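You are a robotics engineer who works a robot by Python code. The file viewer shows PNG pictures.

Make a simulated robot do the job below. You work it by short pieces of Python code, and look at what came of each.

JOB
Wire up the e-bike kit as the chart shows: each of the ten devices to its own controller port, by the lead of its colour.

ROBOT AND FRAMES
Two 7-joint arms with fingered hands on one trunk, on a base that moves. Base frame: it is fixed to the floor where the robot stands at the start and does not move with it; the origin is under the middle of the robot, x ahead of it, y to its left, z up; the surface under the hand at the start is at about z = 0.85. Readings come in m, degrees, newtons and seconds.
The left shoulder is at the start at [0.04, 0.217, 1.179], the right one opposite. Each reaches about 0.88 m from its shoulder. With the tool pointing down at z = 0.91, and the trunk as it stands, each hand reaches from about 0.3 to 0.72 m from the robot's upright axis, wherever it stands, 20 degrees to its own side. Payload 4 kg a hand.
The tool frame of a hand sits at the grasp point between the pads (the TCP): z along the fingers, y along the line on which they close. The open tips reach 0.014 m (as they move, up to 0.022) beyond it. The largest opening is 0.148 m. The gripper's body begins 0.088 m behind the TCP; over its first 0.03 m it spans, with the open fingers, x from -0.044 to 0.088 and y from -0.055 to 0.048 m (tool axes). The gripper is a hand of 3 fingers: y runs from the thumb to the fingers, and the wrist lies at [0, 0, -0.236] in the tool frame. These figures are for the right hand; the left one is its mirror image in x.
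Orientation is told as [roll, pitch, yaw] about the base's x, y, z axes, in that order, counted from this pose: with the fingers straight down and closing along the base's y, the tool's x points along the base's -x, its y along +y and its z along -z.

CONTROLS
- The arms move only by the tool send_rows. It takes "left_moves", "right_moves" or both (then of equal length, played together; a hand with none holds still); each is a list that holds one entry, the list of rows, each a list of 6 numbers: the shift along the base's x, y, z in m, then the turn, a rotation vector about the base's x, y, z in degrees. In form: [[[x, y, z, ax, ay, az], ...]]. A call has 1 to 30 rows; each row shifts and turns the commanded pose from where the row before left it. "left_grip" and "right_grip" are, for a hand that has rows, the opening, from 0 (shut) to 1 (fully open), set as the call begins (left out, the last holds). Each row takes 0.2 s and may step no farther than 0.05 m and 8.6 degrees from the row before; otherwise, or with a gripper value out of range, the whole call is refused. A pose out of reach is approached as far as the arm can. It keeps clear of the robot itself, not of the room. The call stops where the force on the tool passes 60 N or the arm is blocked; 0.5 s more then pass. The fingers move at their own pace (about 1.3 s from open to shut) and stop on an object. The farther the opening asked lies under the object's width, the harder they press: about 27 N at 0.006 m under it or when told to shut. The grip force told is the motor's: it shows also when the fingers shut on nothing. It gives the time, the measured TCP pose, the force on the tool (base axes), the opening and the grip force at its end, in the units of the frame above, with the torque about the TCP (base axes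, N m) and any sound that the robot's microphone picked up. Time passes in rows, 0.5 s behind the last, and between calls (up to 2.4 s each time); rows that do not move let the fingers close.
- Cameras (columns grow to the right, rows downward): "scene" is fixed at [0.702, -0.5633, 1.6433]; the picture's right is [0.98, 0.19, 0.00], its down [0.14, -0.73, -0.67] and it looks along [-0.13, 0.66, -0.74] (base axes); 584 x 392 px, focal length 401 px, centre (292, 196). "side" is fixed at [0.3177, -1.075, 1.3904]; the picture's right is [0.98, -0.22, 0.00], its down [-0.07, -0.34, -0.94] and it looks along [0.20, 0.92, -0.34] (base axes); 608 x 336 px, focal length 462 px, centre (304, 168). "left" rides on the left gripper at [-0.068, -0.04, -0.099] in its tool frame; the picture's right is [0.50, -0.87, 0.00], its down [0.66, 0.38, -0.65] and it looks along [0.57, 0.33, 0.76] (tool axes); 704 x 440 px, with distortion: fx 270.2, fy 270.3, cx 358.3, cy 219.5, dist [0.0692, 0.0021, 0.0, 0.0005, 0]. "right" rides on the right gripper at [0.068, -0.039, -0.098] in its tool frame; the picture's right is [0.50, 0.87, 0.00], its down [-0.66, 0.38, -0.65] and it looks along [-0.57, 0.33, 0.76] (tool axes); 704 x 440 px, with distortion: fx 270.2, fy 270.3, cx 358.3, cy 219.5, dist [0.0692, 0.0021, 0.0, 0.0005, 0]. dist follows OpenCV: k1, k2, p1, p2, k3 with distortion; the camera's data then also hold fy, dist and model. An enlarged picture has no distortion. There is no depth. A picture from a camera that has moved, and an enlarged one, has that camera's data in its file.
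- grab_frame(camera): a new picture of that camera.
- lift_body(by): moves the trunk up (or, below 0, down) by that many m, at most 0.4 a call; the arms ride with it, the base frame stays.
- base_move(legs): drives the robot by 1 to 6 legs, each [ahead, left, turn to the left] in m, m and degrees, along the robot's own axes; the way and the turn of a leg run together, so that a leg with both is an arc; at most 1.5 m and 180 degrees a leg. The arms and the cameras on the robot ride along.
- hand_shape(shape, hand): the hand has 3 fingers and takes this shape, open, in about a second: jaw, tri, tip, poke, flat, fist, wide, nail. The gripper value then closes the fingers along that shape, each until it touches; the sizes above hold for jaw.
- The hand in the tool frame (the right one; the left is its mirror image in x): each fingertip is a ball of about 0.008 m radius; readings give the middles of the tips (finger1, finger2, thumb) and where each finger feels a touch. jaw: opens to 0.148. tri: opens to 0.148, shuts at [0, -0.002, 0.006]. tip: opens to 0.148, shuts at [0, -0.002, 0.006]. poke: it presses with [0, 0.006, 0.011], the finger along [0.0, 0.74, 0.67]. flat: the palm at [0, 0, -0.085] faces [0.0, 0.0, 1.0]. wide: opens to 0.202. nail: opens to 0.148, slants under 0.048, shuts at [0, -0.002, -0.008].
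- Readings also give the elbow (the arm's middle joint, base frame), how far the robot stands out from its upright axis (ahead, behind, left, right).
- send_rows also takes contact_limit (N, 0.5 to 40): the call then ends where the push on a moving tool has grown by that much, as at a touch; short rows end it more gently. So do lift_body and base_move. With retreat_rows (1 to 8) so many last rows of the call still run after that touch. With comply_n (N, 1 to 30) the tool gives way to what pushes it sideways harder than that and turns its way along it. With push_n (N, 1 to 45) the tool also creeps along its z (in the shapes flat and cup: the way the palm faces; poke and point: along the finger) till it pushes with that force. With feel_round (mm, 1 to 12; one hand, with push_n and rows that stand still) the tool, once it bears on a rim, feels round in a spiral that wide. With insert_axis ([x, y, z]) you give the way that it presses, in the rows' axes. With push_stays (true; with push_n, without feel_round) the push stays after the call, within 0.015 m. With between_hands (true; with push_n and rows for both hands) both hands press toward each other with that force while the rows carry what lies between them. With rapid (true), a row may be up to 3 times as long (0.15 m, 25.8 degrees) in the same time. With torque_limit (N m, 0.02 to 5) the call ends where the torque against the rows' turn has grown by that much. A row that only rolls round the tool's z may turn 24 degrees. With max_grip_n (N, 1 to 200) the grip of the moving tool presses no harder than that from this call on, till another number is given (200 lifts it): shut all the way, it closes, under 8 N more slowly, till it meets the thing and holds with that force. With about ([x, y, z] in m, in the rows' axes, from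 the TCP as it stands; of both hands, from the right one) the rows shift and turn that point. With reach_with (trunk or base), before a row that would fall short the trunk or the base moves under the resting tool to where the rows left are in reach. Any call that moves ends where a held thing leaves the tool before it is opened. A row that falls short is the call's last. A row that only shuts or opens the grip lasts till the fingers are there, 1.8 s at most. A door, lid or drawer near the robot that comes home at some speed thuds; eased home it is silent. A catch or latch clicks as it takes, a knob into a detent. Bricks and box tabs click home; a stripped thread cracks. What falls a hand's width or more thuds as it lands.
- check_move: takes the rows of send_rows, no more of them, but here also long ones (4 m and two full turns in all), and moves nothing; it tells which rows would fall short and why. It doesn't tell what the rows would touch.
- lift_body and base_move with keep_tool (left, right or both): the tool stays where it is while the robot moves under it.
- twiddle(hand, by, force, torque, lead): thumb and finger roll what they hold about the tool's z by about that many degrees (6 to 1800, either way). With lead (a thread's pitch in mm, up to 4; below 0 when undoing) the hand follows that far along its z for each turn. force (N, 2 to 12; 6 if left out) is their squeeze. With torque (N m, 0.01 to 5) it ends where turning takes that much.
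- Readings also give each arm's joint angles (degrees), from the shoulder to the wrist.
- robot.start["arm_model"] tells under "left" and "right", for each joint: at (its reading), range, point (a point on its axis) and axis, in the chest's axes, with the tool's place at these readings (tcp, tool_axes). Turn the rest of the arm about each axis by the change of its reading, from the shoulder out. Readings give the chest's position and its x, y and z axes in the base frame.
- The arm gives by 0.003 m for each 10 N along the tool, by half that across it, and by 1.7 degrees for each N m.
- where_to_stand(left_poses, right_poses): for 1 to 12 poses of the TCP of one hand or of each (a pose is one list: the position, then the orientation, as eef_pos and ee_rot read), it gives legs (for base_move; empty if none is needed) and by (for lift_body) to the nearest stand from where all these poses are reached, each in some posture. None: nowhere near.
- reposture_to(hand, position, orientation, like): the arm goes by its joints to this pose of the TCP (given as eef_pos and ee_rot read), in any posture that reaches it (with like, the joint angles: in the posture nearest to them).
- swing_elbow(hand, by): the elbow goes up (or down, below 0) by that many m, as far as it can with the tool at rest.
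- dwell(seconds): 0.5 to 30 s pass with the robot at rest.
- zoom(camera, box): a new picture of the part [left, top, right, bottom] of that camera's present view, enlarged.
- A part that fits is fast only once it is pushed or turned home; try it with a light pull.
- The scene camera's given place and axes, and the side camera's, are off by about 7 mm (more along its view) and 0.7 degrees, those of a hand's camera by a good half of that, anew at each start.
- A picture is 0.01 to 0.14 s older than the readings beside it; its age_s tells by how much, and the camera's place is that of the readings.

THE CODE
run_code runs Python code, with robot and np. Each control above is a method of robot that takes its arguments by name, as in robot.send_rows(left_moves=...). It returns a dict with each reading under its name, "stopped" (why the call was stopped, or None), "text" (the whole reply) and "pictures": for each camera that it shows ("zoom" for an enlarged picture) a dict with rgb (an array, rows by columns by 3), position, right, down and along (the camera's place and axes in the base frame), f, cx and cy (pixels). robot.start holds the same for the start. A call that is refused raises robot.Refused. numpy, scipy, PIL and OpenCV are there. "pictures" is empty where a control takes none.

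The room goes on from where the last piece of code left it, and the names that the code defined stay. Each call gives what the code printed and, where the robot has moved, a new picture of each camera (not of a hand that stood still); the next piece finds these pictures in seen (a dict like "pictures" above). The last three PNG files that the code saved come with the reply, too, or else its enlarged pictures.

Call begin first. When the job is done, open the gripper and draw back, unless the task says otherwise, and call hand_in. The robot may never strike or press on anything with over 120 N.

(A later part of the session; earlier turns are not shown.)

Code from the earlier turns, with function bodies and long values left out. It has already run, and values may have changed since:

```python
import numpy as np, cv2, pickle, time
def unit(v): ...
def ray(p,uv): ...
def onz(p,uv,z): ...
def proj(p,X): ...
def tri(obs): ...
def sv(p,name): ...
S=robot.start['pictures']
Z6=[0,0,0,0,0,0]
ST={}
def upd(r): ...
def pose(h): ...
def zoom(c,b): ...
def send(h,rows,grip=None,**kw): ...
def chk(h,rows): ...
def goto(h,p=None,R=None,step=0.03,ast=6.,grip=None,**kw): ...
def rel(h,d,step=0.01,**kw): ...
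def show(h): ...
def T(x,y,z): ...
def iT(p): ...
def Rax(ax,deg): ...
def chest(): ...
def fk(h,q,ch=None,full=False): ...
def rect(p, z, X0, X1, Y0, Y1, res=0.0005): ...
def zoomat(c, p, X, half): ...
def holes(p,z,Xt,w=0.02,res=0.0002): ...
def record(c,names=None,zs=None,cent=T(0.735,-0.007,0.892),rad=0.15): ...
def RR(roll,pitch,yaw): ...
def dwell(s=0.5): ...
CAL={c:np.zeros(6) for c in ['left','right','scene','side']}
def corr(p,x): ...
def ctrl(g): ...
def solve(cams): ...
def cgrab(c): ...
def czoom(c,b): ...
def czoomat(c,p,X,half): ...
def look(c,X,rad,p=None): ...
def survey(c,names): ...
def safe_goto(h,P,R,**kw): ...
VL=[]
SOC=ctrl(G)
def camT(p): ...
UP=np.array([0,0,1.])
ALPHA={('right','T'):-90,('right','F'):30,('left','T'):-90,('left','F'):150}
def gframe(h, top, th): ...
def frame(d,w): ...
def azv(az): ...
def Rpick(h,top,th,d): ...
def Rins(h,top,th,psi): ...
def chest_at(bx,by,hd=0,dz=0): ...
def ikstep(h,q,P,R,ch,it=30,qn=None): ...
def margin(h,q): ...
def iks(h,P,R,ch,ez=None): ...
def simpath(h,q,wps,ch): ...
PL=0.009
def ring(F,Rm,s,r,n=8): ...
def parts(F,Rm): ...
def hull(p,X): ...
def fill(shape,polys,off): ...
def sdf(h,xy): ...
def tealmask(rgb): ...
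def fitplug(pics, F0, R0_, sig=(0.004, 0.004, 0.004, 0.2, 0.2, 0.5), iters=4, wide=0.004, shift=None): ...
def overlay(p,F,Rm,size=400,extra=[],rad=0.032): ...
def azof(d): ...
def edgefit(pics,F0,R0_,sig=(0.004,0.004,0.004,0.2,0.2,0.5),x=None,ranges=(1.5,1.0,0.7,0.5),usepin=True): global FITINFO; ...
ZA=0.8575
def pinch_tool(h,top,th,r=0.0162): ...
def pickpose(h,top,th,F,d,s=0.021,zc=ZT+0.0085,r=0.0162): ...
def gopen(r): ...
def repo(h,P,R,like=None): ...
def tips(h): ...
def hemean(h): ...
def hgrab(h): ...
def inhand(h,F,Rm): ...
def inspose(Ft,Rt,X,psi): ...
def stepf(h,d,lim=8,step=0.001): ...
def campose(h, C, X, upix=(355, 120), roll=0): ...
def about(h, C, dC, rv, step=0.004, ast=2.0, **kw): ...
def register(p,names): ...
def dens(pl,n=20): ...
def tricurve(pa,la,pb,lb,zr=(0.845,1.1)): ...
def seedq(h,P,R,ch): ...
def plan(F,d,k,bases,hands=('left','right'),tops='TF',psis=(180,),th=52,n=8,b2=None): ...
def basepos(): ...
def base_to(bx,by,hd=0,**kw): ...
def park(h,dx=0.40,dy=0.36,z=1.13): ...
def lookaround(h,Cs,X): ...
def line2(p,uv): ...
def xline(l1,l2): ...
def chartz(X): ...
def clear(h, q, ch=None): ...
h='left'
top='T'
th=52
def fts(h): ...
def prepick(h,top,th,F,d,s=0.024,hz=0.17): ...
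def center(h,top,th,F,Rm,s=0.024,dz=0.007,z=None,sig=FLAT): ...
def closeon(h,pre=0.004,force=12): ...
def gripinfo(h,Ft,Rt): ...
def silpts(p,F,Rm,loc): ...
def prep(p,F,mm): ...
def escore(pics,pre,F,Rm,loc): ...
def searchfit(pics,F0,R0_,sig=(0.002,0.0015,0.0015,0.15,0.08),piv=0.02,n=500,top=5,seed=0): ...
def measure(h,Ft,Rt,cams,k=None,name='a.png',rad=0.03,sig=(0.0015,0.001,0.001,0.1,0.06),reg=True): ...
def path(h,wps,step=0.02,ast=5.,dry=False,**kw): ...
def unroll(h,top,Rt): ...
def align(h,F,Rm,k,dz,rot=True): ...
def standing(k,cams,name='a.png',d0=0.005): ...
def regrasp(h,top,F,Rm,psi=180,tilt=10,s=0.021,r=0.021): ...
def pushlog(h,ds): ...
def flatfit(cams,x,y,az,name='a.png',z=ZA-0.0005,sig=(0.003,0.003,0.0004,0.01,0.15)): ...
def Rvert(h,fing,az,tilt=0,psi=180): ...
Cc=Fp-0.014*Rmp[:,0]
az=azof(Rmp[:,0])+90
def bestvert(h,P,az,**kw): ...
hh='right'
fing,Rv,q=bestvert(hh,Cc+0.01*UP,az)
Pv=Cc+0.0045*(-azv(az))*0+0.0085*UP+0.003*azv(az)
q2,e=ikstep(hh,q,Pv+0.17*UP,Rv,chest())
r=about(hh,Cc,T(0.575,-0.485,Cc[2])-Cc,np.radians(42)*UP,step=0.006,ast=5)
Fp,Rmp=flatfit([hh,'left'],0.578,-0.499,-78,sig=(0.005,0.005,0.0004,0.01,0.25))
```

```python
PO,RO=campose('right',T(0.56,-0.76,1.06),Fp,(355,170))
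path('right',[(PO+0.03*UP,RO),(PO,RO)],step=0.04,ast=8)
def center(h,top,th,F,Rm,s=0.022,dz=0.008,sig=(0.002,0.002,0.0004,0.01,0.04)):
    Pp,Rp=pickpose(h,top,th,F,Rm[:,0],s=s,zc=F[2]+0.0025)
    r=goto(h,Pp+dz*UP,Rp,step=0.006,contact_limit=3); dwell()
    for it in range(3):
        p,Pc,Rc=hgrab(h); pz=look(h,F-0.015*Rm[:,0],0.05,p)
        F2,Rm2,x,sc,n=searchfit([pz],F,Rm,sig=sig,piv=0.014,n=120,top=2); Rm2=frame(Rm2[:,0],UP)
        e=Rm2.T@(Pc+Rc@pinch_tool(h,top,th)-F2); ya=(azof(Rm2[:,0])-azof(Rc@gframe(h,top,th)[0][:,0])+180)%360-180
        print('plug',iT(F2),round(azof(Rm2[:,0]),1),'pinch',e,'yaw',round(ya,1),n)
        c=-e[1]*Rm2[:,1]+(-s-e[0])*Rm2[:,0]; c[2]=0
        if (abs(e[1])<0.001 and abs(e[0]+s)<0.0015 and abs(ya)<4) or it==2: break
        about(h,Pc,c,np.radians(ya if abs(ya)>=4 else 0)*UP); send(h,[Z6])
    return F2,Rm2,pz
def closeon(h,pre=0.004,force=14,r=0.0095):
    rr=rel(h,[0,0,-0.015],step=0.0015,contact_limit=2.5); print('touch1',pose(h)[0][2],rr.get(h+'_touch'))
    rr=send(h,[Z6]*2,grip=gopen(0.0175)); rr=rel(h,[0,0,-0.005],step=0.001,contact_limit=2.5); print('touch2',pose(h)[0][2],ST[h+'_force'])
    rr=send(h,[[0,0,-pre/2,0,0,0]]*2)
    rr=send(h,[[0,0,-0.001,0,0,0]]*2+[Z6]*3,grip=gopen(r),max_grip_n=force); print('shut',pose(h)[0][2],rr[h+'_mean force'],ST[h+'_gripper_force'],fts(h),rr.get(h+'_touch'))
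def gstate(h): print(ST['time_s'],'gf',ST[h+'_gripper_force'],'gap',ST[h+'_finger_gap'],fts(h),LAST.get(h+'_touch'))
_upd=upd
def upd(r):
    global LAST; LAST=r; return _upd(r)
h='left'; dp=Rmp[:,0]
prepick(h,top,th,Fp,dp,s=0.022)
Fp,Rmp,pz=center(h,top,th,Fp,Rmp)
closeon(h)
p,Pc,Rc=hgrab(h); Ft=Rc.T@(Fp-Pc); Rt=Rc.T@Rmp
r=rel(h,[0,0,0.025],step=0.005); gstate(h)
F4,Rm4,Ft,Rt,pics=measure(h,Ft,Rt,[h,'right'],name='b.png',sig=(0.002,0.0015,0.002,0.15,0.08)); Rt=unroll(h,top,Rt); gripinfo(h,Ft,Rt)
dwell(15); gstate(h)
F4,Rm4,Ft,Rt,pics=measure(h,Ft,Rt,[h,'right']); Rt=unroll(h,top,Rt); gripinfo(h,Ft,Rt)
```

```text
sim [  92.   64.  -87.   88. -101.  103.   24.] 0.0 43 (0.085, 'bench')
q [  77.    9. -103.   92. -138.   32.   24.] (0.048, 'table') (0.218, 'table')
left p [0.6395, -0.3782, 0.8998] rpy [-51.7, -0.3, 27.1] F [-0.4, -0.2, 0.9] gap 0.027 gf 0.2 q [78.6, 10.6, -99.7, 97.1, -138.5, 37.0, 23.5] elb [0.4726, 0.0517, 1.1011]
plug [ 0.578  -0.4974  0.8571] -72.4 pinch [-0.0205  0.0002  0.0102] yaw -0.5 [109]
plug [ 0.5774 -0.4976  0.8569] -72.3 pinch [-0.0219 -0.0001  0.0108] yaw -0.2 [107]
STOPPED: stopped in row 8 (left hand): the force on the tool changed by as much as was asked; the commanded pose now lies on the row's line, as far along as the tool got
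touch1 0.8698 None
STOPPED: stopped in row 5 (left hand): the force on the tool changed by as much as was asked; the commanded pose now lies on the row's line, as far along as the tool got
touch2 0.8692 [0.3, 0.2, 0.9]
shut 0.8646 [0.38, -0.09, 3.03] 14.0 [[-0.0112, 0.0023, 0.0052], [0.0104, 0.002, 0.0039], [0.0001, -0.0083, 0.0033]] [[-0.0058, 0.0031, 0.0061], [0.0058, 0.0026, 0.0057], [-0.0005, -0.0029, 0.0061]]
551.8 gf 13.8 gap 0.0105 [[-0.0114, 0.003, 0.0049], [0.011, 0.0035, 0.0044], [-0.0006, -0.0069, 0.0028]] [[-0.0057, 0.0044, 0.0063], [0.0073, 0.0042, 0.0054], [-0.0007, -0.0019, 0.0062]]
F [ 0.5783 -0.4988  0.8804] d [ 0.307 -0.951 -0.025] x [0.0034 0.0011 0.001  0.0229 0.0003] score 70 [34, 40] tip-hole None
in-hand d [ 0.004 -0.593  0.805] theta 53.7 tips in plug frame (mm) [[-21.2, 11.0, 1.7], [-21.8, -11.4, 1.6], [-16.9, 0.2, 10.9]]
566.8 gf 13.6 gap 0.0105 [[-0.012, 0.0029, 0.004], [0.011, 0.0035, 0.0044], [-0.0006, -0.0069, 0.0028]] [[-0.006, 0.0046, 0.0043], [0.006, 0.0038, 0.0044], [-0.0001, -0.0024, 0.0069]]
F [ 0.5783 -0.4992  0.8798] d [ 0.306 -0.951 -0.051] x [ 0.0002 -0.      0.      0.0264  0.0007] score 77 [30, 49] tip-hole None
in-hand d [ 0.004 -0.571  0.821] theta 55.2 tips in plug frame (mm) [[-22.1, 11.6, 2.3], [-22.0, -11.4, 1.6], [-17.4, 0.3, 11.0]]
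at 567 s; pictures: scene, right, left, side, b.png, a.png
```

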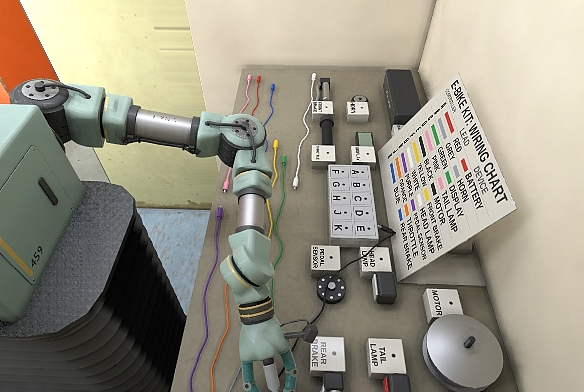

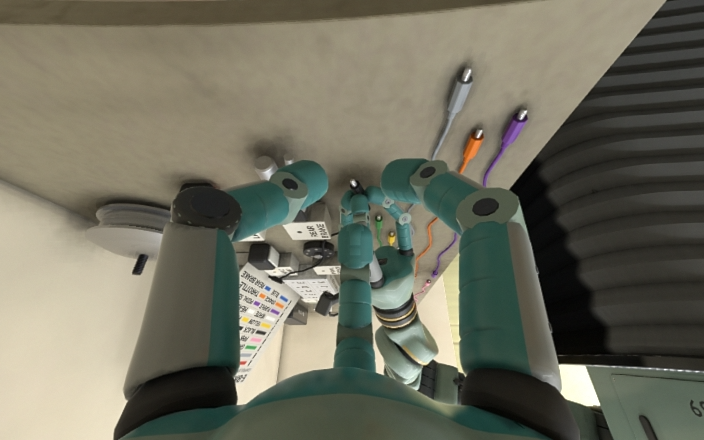

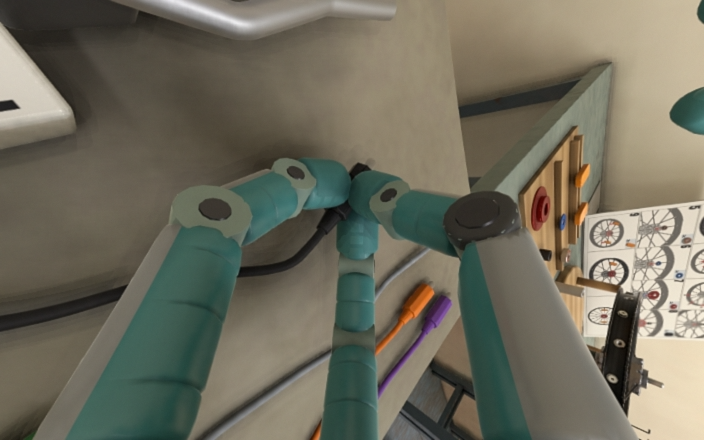

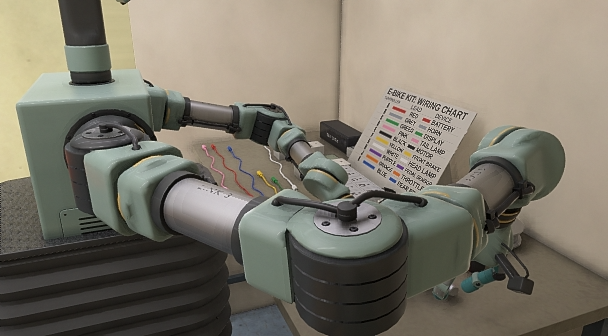

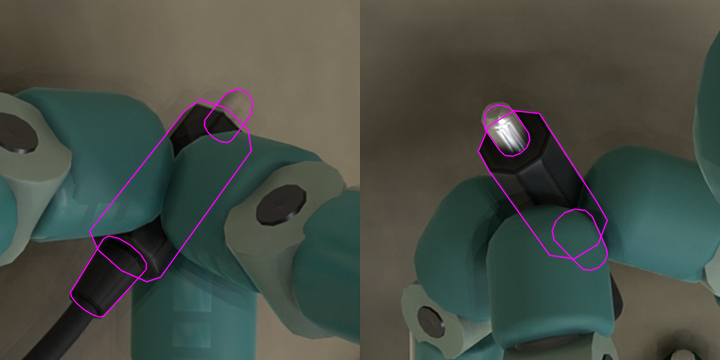

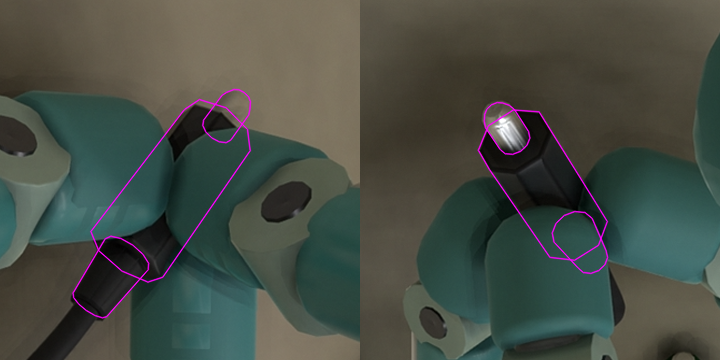

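```python
send('right',[Z6],grip=1); park('right',dx=0.36,dy=0.42)
P0,R0_=pose(h)
Rh=Rax(azv(-110),25)@Rpick(h,top,th,azv(-20)); Rh2=Rax(azv(-150),25)@Rpick(h,top,th,azv(-60))
ok=path(h,[(P0+0.1*UP,R0_),(T(0.64,-0.33,1.2),Rax(azv(-135),15)@Rpick(h,top,th,azv(-45))),(T(0.75,-0.17,1.36),Rh)],step=0.025,ast=6); gstate(h)
r=rel(h,T(0.0,0.0,0.125),step=0.012); gstate(h)
sv(look('scene',T(0.74,-0.17,0.92),0.15),'a.png'); print(ST[h+'_force'])
```

```text
right p [0.5385, -0.6206, 1.1309] rpy [-0.1, -0.1, 68.6] F [-0.1, -0.5, -0.5] gap 0.1466 gf 0.2 q [127.7, 74.4, -98.0, 111.7, -128.6, 146.6, 11.7] elb [0.3465, -0.7943, 1.2554]
sim [ 115.   37.  -83.   96. -141.   63.   38.] 0.0 21 (0.167, 'table')
579.4 gf 14.5 gap 0.0106 [[-0.012, 0.0029, 0.004], [0.011, 0.0035, 0.0044], [-0.0006, -0.0069, 0.0028]] [[-0.0058, 0.0039, 0.005], [0.0061, 0.0045, 0.0041], [-0.0001, -0.0016, 0.0062]]
582.2 gf 13.5 gap 0.0106 [[-0.012, 0.0029, 0.004], [0.011, 0.0035, 0.0044], [-0.0006, -0.0069, 0.0028]] [[-0.0059, 0.0035, 0.005], [0.0055, 0.0037, 0.0053], [0.0004, -0.0023, 0.0063]]
[0.5, -0.6, -0.4]
at 582 s; pictures: scene, right, left, side, a.png
```

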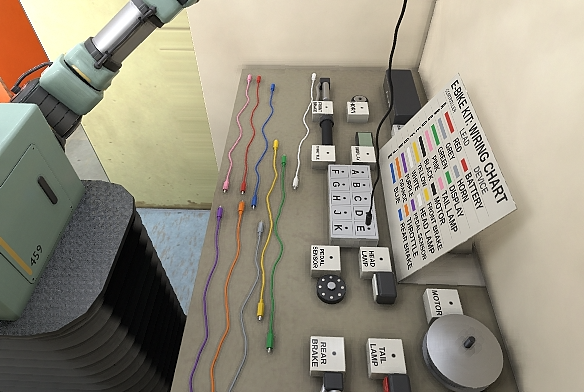

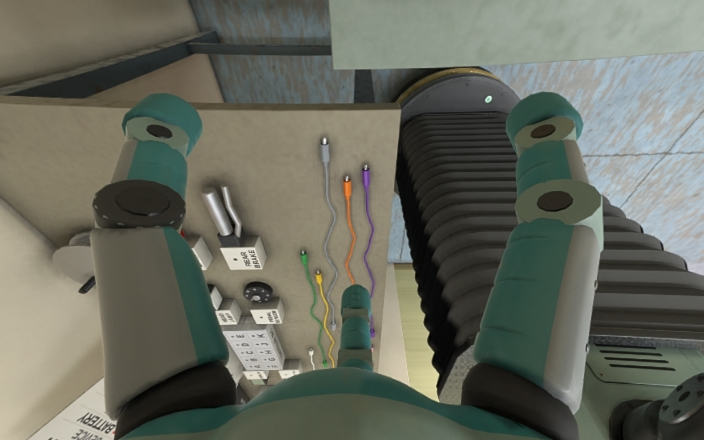

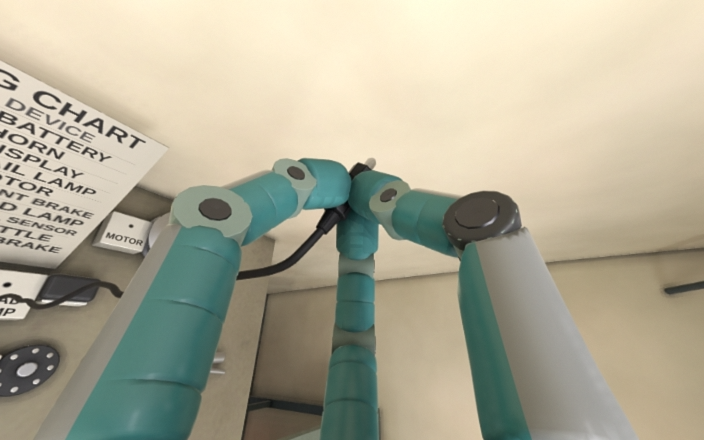

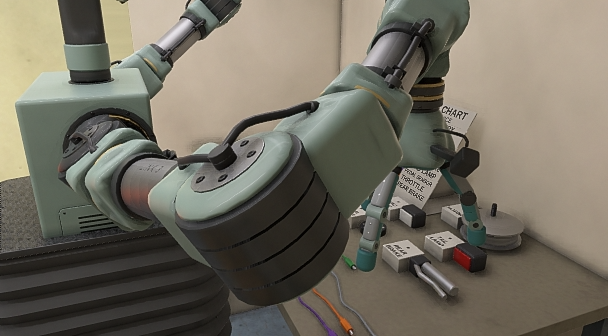

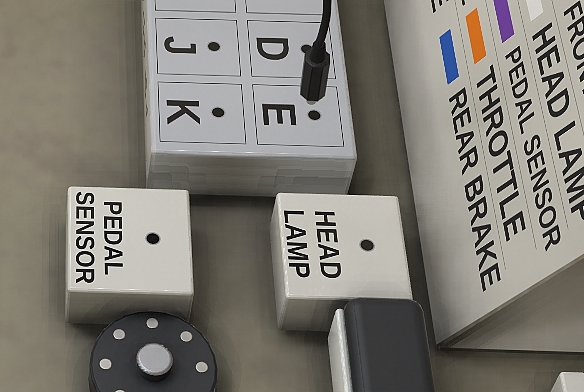

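```python
P1,R1=inspose(Ft,Rt,SOC['E']+0.03*UP,180)
path(h,[(T(0.62,-0.40,1.49),Rh2),(T(0.585,-0.53,1.46),Rh2)],step=0.012,ast=3); dwell(2)
path(h,[(T(0.585,-0.53,1.425),Rh2),(T(0.58,-0.43,1.36),Rh2),(T(0.58,-0.25,1.2),Rpick(h,top,th,azv(-45)))],step=0.015,ast=4)
path(h,[(T(0.69,-0.12,1.05),R1),(P1+0.01*UP,R1)],step=0.02,ast=5); gstate(h)
PO,RO=campose('right',T(0.62,-0.42,1.08),SOC['E']+0.015*UP,(355,170))
path('right',[(PO+0.05*UP,RO),(PO,RO)],step=0.04,ast=8)
F4,Rm4,Ft,Rt,pics=measure(h,Ft,Rt,[h,'right','scene'],'E',sig=(0.002,0.001,0.0015,0.15,0.06)); Rt=unroll(h,top,Rt); gripinfo(h,Ft,Rt)
```

```text
sim [ 121.    1.  -70.   74. -112.   53.   18.] 0.0 24 (0.334, 'back')
sim [ 112.   41.  -84.  122. -119.   68.   28.] 0.0001 22 (0.342, 'table')
sim [ 104.   30. -119.   89. -128.   61. -125.] 0.0001 24 (0.097, 'table')
614.3 gf 13.2 gap 0.0106 [[-0.0102, 0.0028, 0.0038], [0.0099, 0.0028, 0.0041], [-0.0006, -0.0069, 0.0028]] [[-0.0061, 0.0056, 0.007], [0.006, 0.0044, 0.0077], [-0.0005, -0.0022, 0.0051]]
sim [  86.   26.  -74.   86. -113.   85.   86.] 0.0001 25 (0.118, 'bench')
reg [[0.4, -0.5, 0.1], [0.5, 0.2, 0.6], [0.1, 0.2, 0.2]]
F [ 0.7641 -0.0951  0.9314] d [-0.08   0.042 -0.996] x [ 0.0002 -0.0009 -0.003  -0.0751 -0.0417] score 72 [41, 43, 33] tip-hole [ 1.9  2.4 31. ]
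in-hand d [ 0.045 -0.631  0.775] theta 50.8 tips in plug frame (mm) [[-22.4, 10.6, 5.6], [-21.3, -9.5, 5.4], [-18.5, 0.2, 13.0]]
at 619 s; pictures: scene, right, left, side, a.png
```

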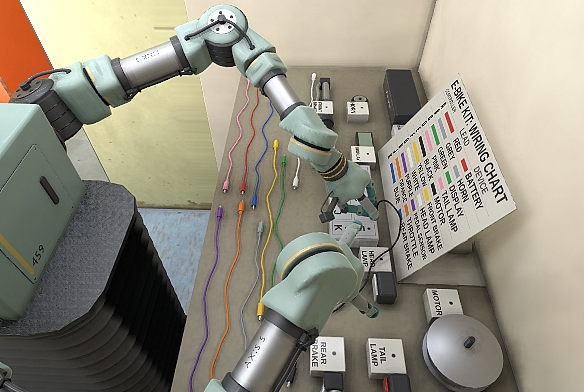

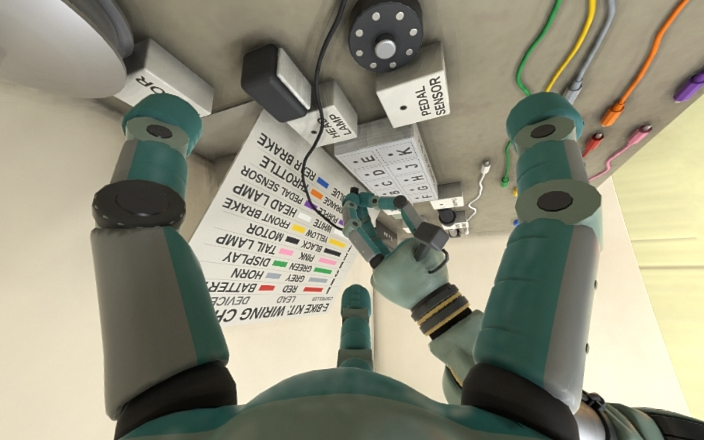

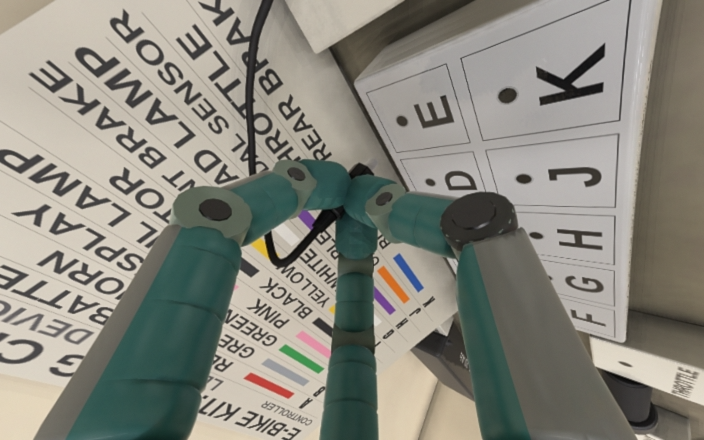

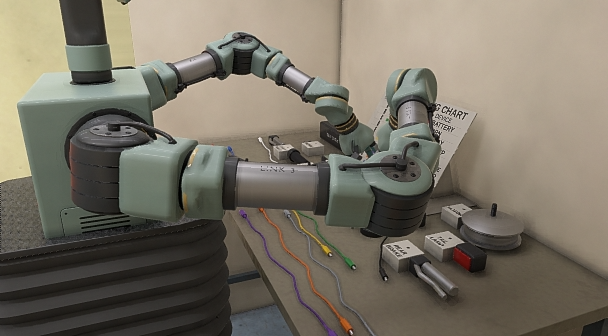

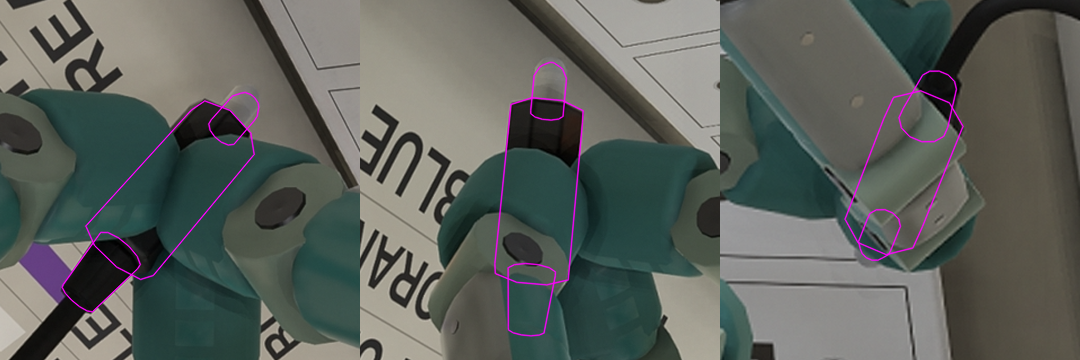

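```python
def register(p,names,skip=None):
    ds=[]
    for k in names:
        X=SOC[k]; uv=proj(p,X)[0]; H,W=p['rgb'].shape[:2]
        if not(8<uv[0]<W-8 and 8<uv[1]<H-8) or (X-p['position'])@p['along']<0.02: continue
        if skip is not None and (X-p['position'])@p['along']>0:
            s=p['f']/((X-p['position'])@p['along'])
            if min(sdf(hull(p,v).astype(float),uv[None])[0] for n,v in parts(*skip).items() if n!='cab')<0.0042*s*abs(unit(X-p['position'])[2])+0.0008*s: continue
        hs=holes(p,X[2],iT(X),w=0.012,res=0.00015); v=unit(X-p['position'])
        if hs and 0.0059<hs[0][2]<0.0078:
            e=X-hs[0][1]; e=e-v*(e@v)
            if np.linalg.norm(e)<0.0035: ds.append(e)
        if ds and k==names[0]: break
    q=dict(p); q['reg']=None
    if ds: q['reg']=np.mean(ds,0); q['position']=p['position']+q['reg']
    return q
def measure(h,Ft,Rt,cams,k=None,name='a.png',rad=0.03,sig=(0.0015,0.001,0.001,0.1,0.06),reg=True):
    p,Pc,Rc=hgrab(h); Fe=Pc+Rc@Ft; Re=Rc@Rt; X=None if k is None else SOC[k]
    pics=[look(c,Fe-0.005*Re[:,0],0.07,p if c==h else None) for c in cams]
    if k and reg:
        nb=sorted(SOC,key=lambda n:np.linalg.norm(SOC[n]-X))[:4]; pics=[register(q,nb,(Fe,Re)) for q in pics]
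        print('reg',[None if q['reg'] is None else (iT(q['reg'])*1000).round(1).tolist() for q in pics])
        if h in cams and pics[cams.index(h)]['reg'] is not None: Pc=Pc+pics[cams.index(h)]['reg']; Fe=Pc+Rc@Ft
    F,Rm,x,sc,n=searchfit(pics,Fe,Re,sig=sig,n=360,top=4)
    print('F',iT(F),'d',iT(Rm[:,0]).round(3),'x',x,'score',round(sc),n,'tip-hole',None if X is None else (1000*iT(F+PL*Rm[:,0]-X)).round(1))
    sv(np.hstack([overlay(p,F,Rm,360,extra=[] if X is None else [X],rad=rad) for p in pics]),name)
    return F,Rm,Rc.T@(F-Pc),Rc.T@Rm,pics
def align(h,F,Rm,k,dz,rot=True):
    tip=F+PL*Rm[:,0]; rv=np.cross(Rm[:,0],-UP)*(1 if rot else 0)
    return about(h,tip,SOC[k]+dz*UP-tip,rv,step=0.007,ast=3)
align(h,F4,Rm4,'E',0.006)
F4,Rm4,Ft,Rt,pics=measure(h,Ft,Rt,[h,'right'],'E',name='b.png'); Rt=unroll(h,top,Rt); gripinfo(h,Ft,Rt)
align(h,F4,Rm4,'E',0.002)
F4,Rm4,Ft,Rt,pics=measure(h,Ft,Rt,[h,'right'],'E'); Rt=unroll(h,top,Rt); gripinfo(h,Ft,Rt)
```

```text
reg [[-0.1, 0.6, 0.3], [0.3, 0.2, 0.5]]
F [ 0.7601 -0.0973  0.9064] d [-0.047 -0.024 -0.999] x [-0.0006  0.      0.0003 -0.0509  0.0196] score 65 [34, 39] tip-hole [-1.9 -0.4  6. ]
in-hand d [ 0.026 -0.67   0.742] theta 47.9 tips in plug frame (mm) [[-21.3, 10.6, 5.4], [-20.6, -9.5, 5.1], [-17.3, 0.1, 12.6]]
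reg [[-0.1, 0.3, 0.2], [0.4, 0.1, 0.4]]
F [ 0.761  -0.0984  0.9026] d [-0.037 -0.048 -0.998] x [ 0.0008 -0.0004 -0.0014 -0.0368  0.0511] score 79 [54, 42] tip-hole [-0.9 -1.7  2.1]
in-hand d [-0.026 -0.696  0.717] theta 45.8 tips in plug frame (mm) [[-21.3, 11.1, 6.8], [-21.6, -8.9, 6.6], [-17.5, 0.5, 13.9]]
at 621 s; pictures: scene, left, side, b.png, a.png
```

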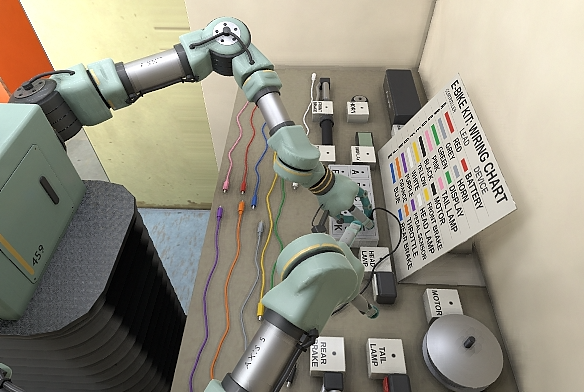

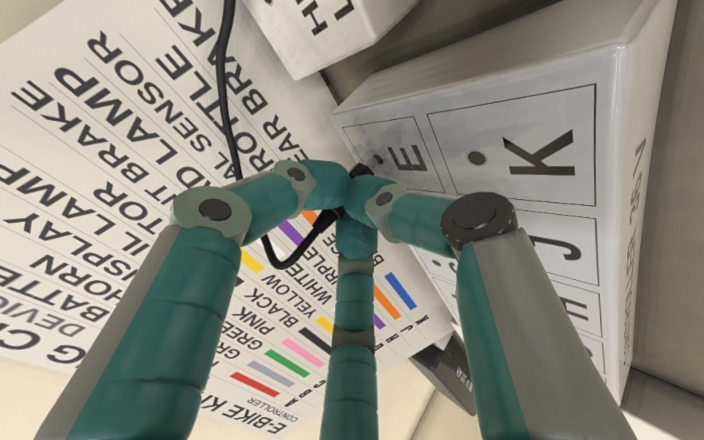

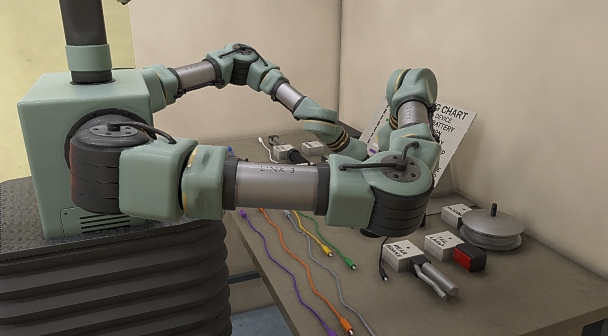

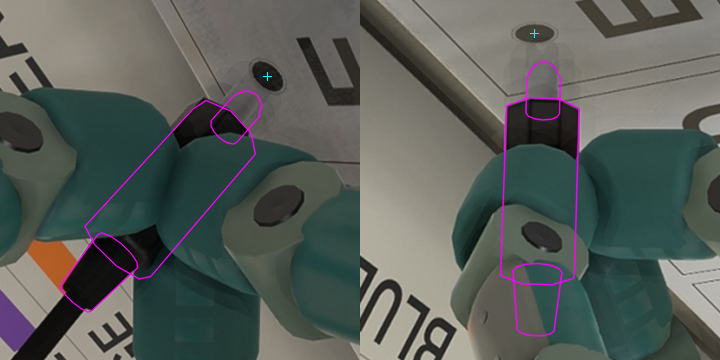

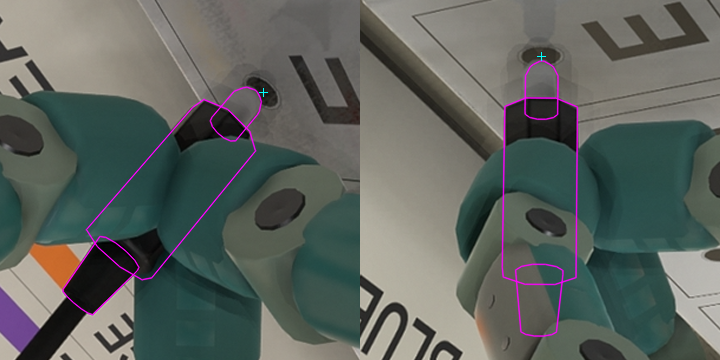

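```python
def press(h,first,n=6,d=0.0035,lim=16):
    rows=[[float(v) for v in first]+[0,0,0],[0,0,-0.002,0,0,0],[0,0,-0.002,0,0,0]]
    for i in range(n):
        r=send(h,rows); f=iT(r[h+'_force']); print(ST['time_s'],iT(pose(h)[0]),'F',f.round(1),'gf',ST[h+'_gripper_force'],r.get(h+'_touch'))
        if 'snap' in r['text']: return 'snap'
        if r['stopped'] or r.get(h+'_touch') is None: return 'lost'
        if f[2]>lim: return 'limit'
        rows=[[0,0,-d/2,0,0,0]]*2
    return 'end'
print(press(h,T(0.0009,0.001,-0.001)))
F,Rm=standing('E',[h,'right'],d0=0.003)
```

```text
622.0 [ 0.7496 -0.0965  0.9206] F [0.8 0.8 2.8] gf 14.3 [[-0.0048, 0.0042, 0.0076], [0.0056, 0.0051, 0.0079], None]
622.7 [ 0.7507 -0.0964  0.9191] F [-0.   1.1  5.4] gf 14.0 [[-0.0064, 0.0045, 0.0067], [0.0059, 0.0061, 0.0081], None]
623.6 [ 0.7504 -0.0957  0.9174] F [0.  1.3 6.2] gf 13.5 [[-0.0061, 0.005, 0.007], [0.0062, 0.0058, 0.0073], None]
624.4 [ 0.7504 -0.0973  0.9159] F [-0.4  0.9  9.7] gf 14.6 [[-0.0046, 0.0061, 0.0073], [0.0059, 0.0062, 0.0094], None]
  >> heard: snap
625.4 [ 0.7504 -0.0983  0.9115] F [-1.2  1.3  9. ] gf 13.9 [[-0.0048, 0.0055, 0.0067], [0.0063, 0.0064, 0.008], None]
snap
reg [[-0.5, 0.2, -0.2], [0.4, 0.1, 0.4]]
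E face-hole mm [-0.3  0.6 -0.6] d [-0.142  0.007 -0.99 ] 53 [46, 32]
at 625 s; pictures: scene, left, side, a.png
```

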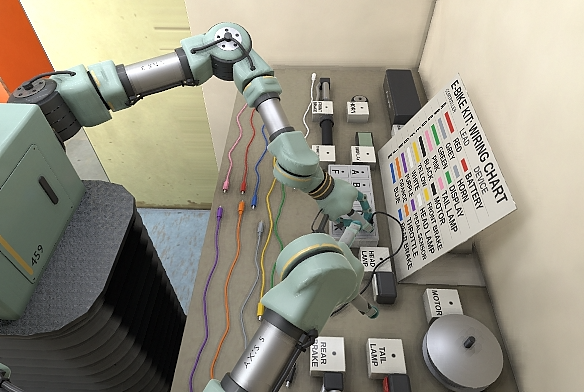

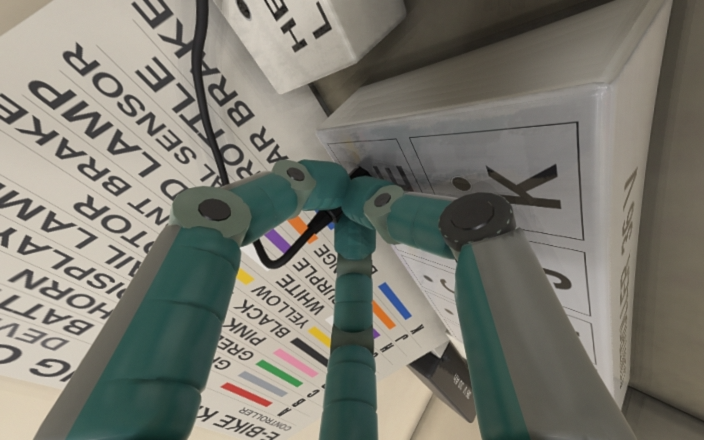

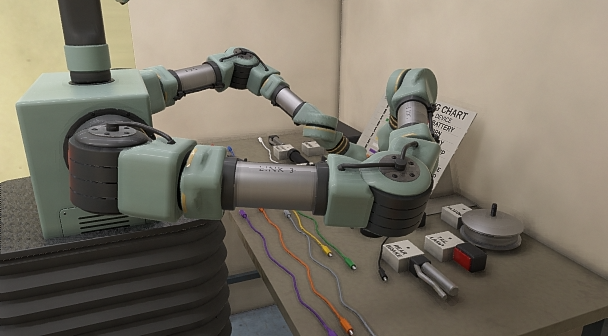

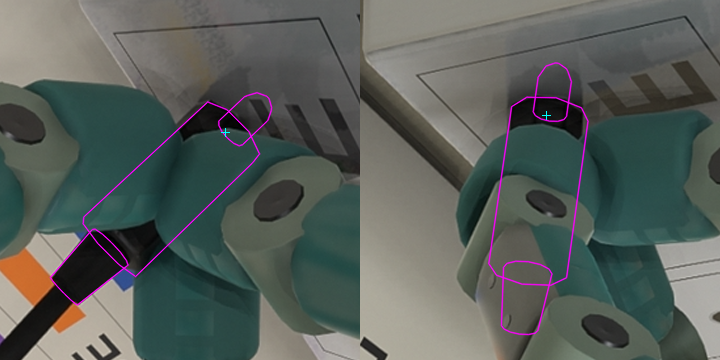

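```python
def release(h,psi=180,fix=np.zeros(3),r=0.021):
    rr=send(h,[[float(v) for v in fix]+[0,0,0],Z6,Z6]); f=rr[h+'_force'][2]; print('before release',iT(rr[h+'_force']).round(1))
    up=max(0,(f-4)/1.6*0.001); rr=send(h,[[0,0,up/2,0,0,0]]*2); print(iT(rr[h+'_force']).round(1))
    rr=send(h,[Z6,[0,0,0.002,0,0,0],Z6],grip=gopen(r)); print(iT(rr[h+'_force']).round(1),rr.get(h+'_touch'))
    rel(h,0.02*azv(psi)+0.008*UP,step=0.006)
release(h,fix=T(-0.002,0,0)); dwell(1)
F,Rm=standing('E',[h,'right'],d0=0.0)
sv(np.hstack([look(c,SOC['E']+0.003*UP,0.018)['rgb'] for c in [h,'right']]),'b.png')
```

```text
before release [0.6 1.8 9.2]
[2.  0.8 4.8]
[ 2.1 -0.3  4.1] [None, None, [0.0023, -0.0218, 0.0114]]
reg [[0.1, -0.9, -1.2], None]
E face-hole mm [-0.5  0.2 -0.5] d [ 0.022  0.028 -0.999] 148 [83, 77]
at 632 s; pictures: scene, left, side, a.png, b.png
```

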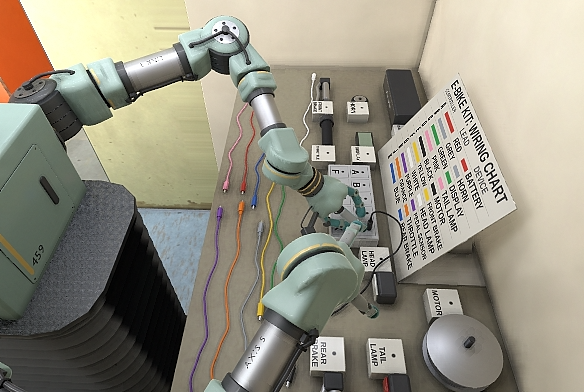

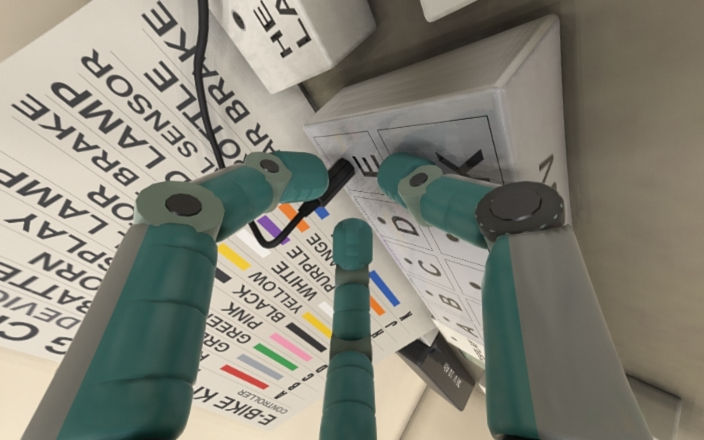

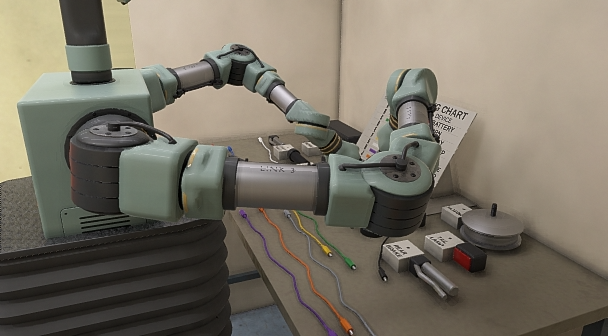

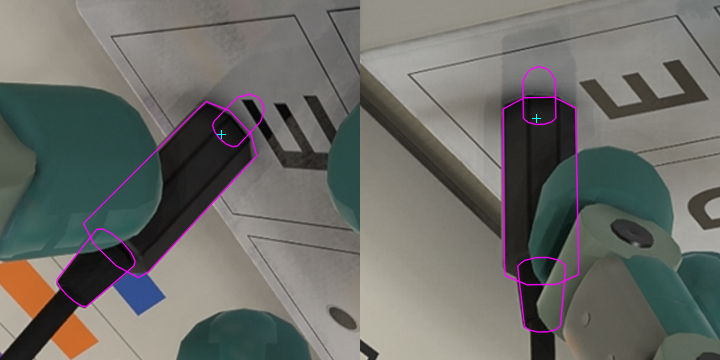

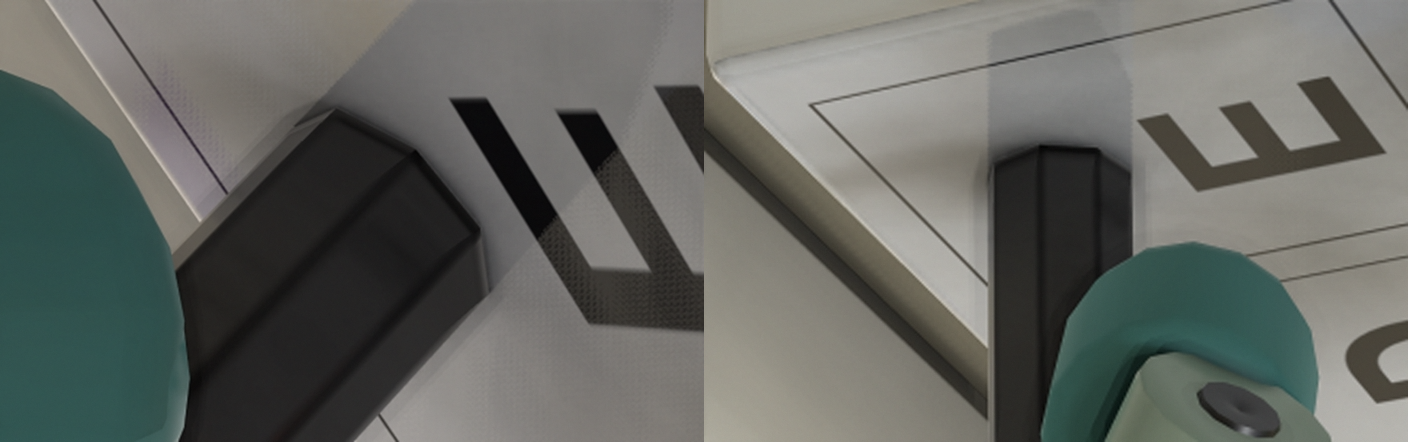

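```python
rel(h,T(-0.05,0,0.06),step=0.015)
path('left',[(T(0.55,-0.05,1.1),Rpick(h,top,th,azv(-60)))],step=0.04,ast=8)
path('right',[(T(0.58,-0.42,1.05),RR(0,0,60))],step=0.04,ast=8); dwell()
pa=look('right',T(0.6,-0.42,ZA),0.1)
sv(rect(pa,ZA,0.52,0.68,-0.52,-0.32,0.0003),'a.png'); sv(look('right',T(0.75,-0.2,0.88),0.2),'b.png')
```

```text
sim [ 96.  75. -84. 119. -83.  58. -36.] 0.0 20 (0.263, 'wall')
sim [ 102.   31.  -91.   96. -117.  115.   57.] 0.0 46 (0.213, 'bench')
at 642 s; pictures: scene, right, left, side, a.png, b.png
```

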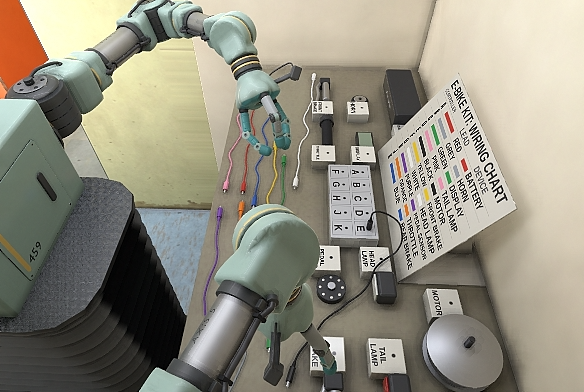

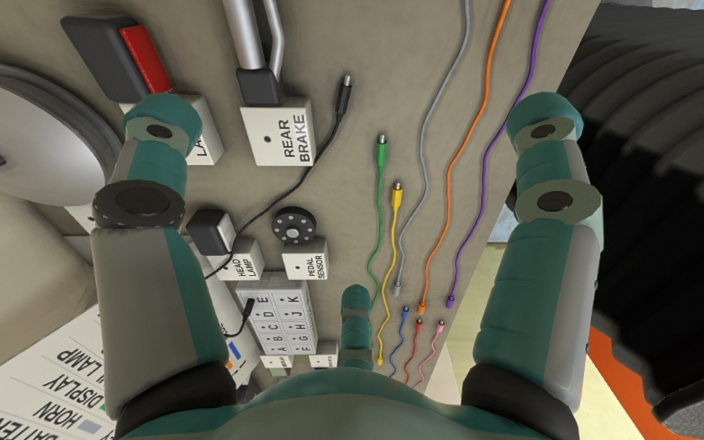

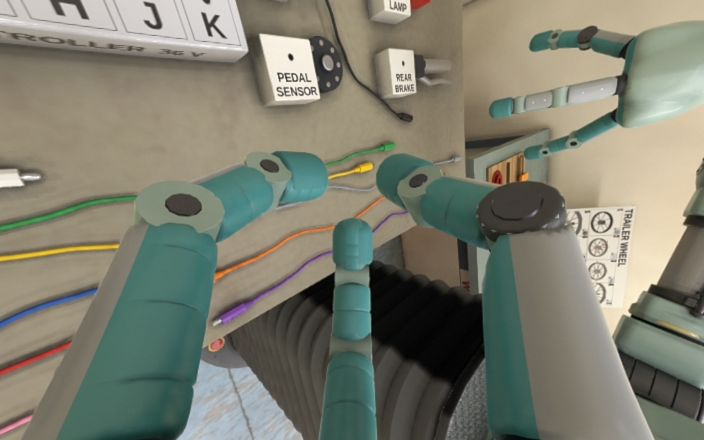

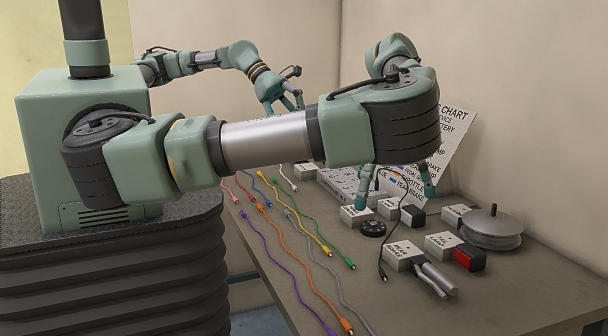

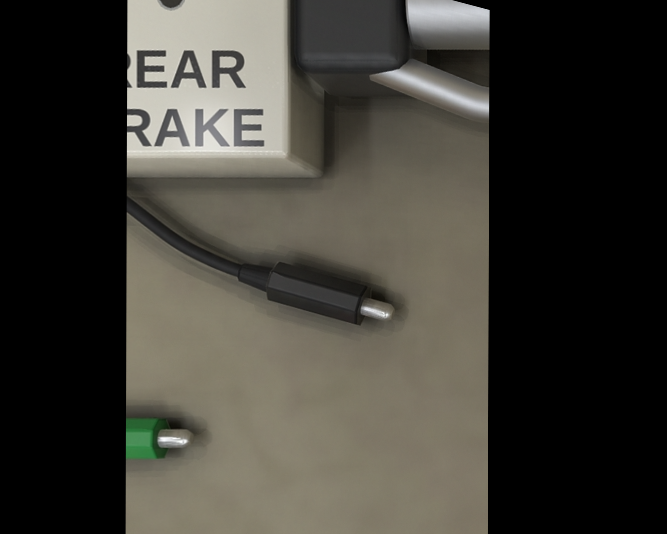

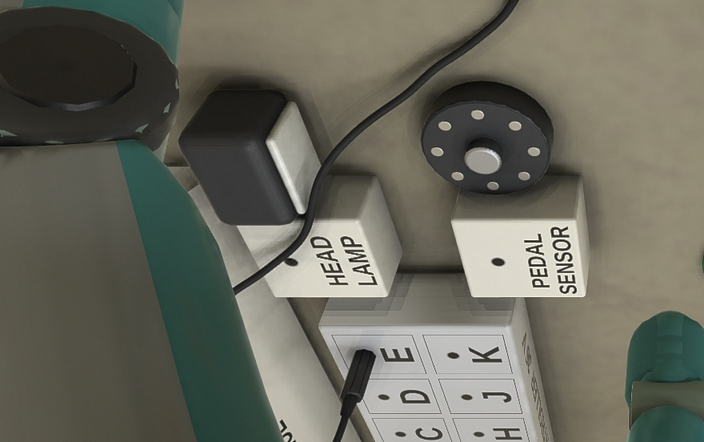

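```python
a=zoom('scene',[370,170,530,392]); a=corr(a,CAL['scene'])
sv(np.hstack([VL[-1]['rgb'],VL[7]['rgb'] if len(VL)>7 else VL[2]['rgb']]),'a.png')
pr=cgrab('right')
# top view mosaics from the scene camera at two heights
ps=corr(S['scene'],CAL['scene'])
sv(a,'b.png')
print(len(VL),[iT(v['position']).round(2) for v in VL])
```

```text
16 [array([0.57, 0.15, 1.11]), array([0.59, 0.32, 1.12]), array([0.65, 0.38, 1.11]), array([0.74, 0.48, 1.12]), array([0.72, 0.31, 1.12]), array([ 0.56, -0.17,  1.12]), array([ 0.58, -0.32,  1.14]), array([ 0.64, -0.38,  1.12]), array([ 0.74, -0.49,  1.13]), array([ 0.72, -0.32,  1.14]), array([ 0.64, -0.21,  1.12]), array([0.55, 0.31, 1.13]), array([0.64, 0.36, 1.11]), array([0.69, 0.5 , 1.12]), array([0.63, 0.47, 1.13]), array([0.65, 0.22, 1.11])]
at 642 s; pictures: a.png, b.png
```

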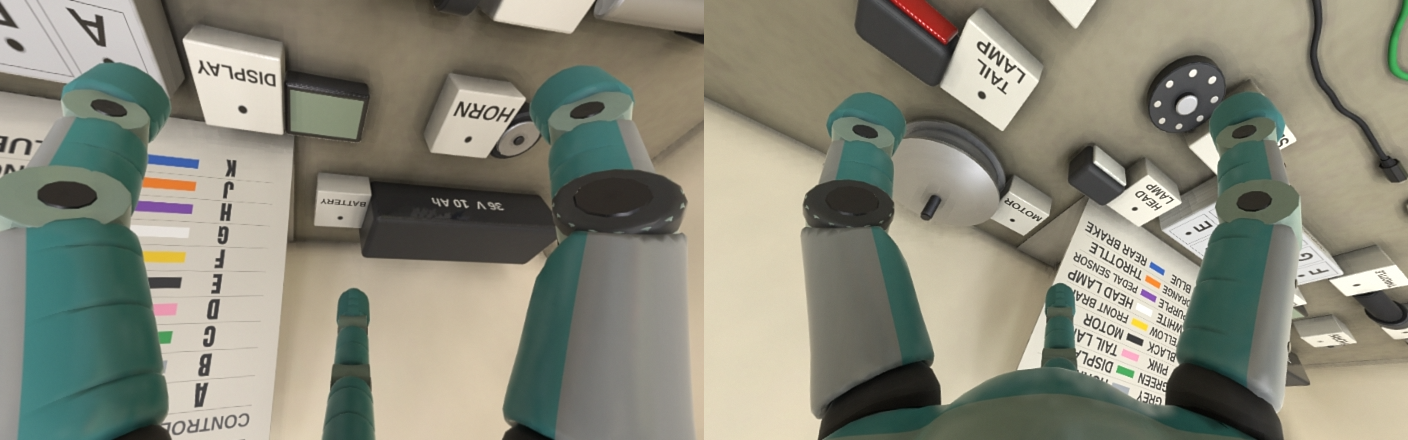

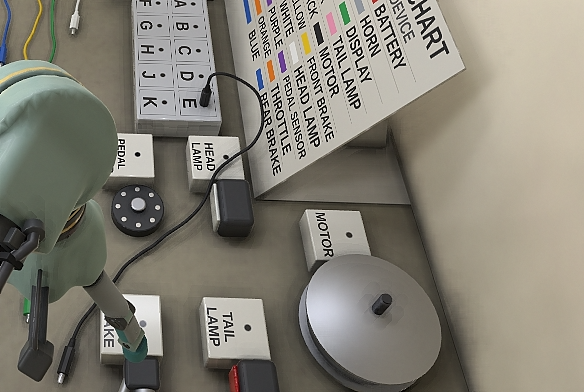

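```python
v7=VL[7]; v15=VL[15]; v10=VL[10]; v2=VL[2]
print('chart foot R',iT(tri([(a,(255,198)),(v7,(1086-704,198))])[0]),iT(onz(a,(255,198),0.856)))
print('chart foot L',iT(tri([(v15,(293,137)),(v2,(322,194))])[0]),iT(onz(v15,(293,137),0.856)))
print('batt near-top corner',iT(tri([(v15,(373,217)),(v2,(421,208))])[0]),iT(tri([(v15,(362,256)),(v2,(444,240))])[0]))
for uv in [(307,310),(441,335),(365,254)]: print('motor rim',iT(onz(a,uv,0.915)),iT(onz(a,uv,0.905)))
print(iT(tri([(a,(381,307)),(v7,(932-704,202))])[0]),'axle foot')
for uv in [(189,136),(239,136),(243,178),(192,179)]: print('head box',iT(onz(a,uv,0.885)))
for uv in [(218,182),(249,182),(252,222),(221,222)]: print('head lamp',iT(onz(a,uv,0.895)))
for uv in [(139,113),(219,117)]: print('ctrl',iT(onz(a,uv,0.891)))
for uv in [(466,68)]:
    o,d=ray(a,uv); o=iT(o); d=iT(d)
    for y in (-0.21,-0.22,-0.23): print(o+d*(y-o[1])/d[1])
```

```text
chart foot R [ 0.8109 -0.2312  0.885 ] [ 0.8187 -0.2149  0.856 ]
chart foot L [0.8231 0.2034 0.8551] [0.8216 0.2035 0.856 ]
batt near-top corner [0.8917 0.3016 0.8994] [0.9506 0.2982 0.9162]
motor rim [ 0.8385 -0.3759  0.915 ] [ 0.8416 -0.372   0.905 ]
motor rim [ 0.9677 -0.3965  0.915 ] [ 0.9727 -0.3928  0.905 ]
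motor rim [ 0.9123 -0.3125  0.915 ] [ 0.9165 -0.3077  0.905 ]
[ 0.9132 -0.3722  0.9183] axle foot
head box [ 0.7389 -0.1452  0.885 ]
head box [ 0.8026 -0.143   0.885 ]
head box [ 0.8    -0.2044  0.885 ]
head box [ 0.7379 -0.208   0.885 ]
head lamp [ 0.7669 -0.217   0.895 ]
head lamp [ 0.804  -0.2157  0.895 ]
head lamp [ 0.8005 -0.2682  0.895 ]
head lamp [ 0.765  -0.2695  0.895 ]
ctrl [ 0.6757 -0.1156  0.891 ]
ctrl [ 0.7789 -0.1184  0.891 ]
[ 0.9738 -0.21    1.1092]
[ 0.9656 -0.22    1.121 ]
[ 0.9575 -0.23    1.1328]
at 642 s; pictures: none, as the robot has not moved
```

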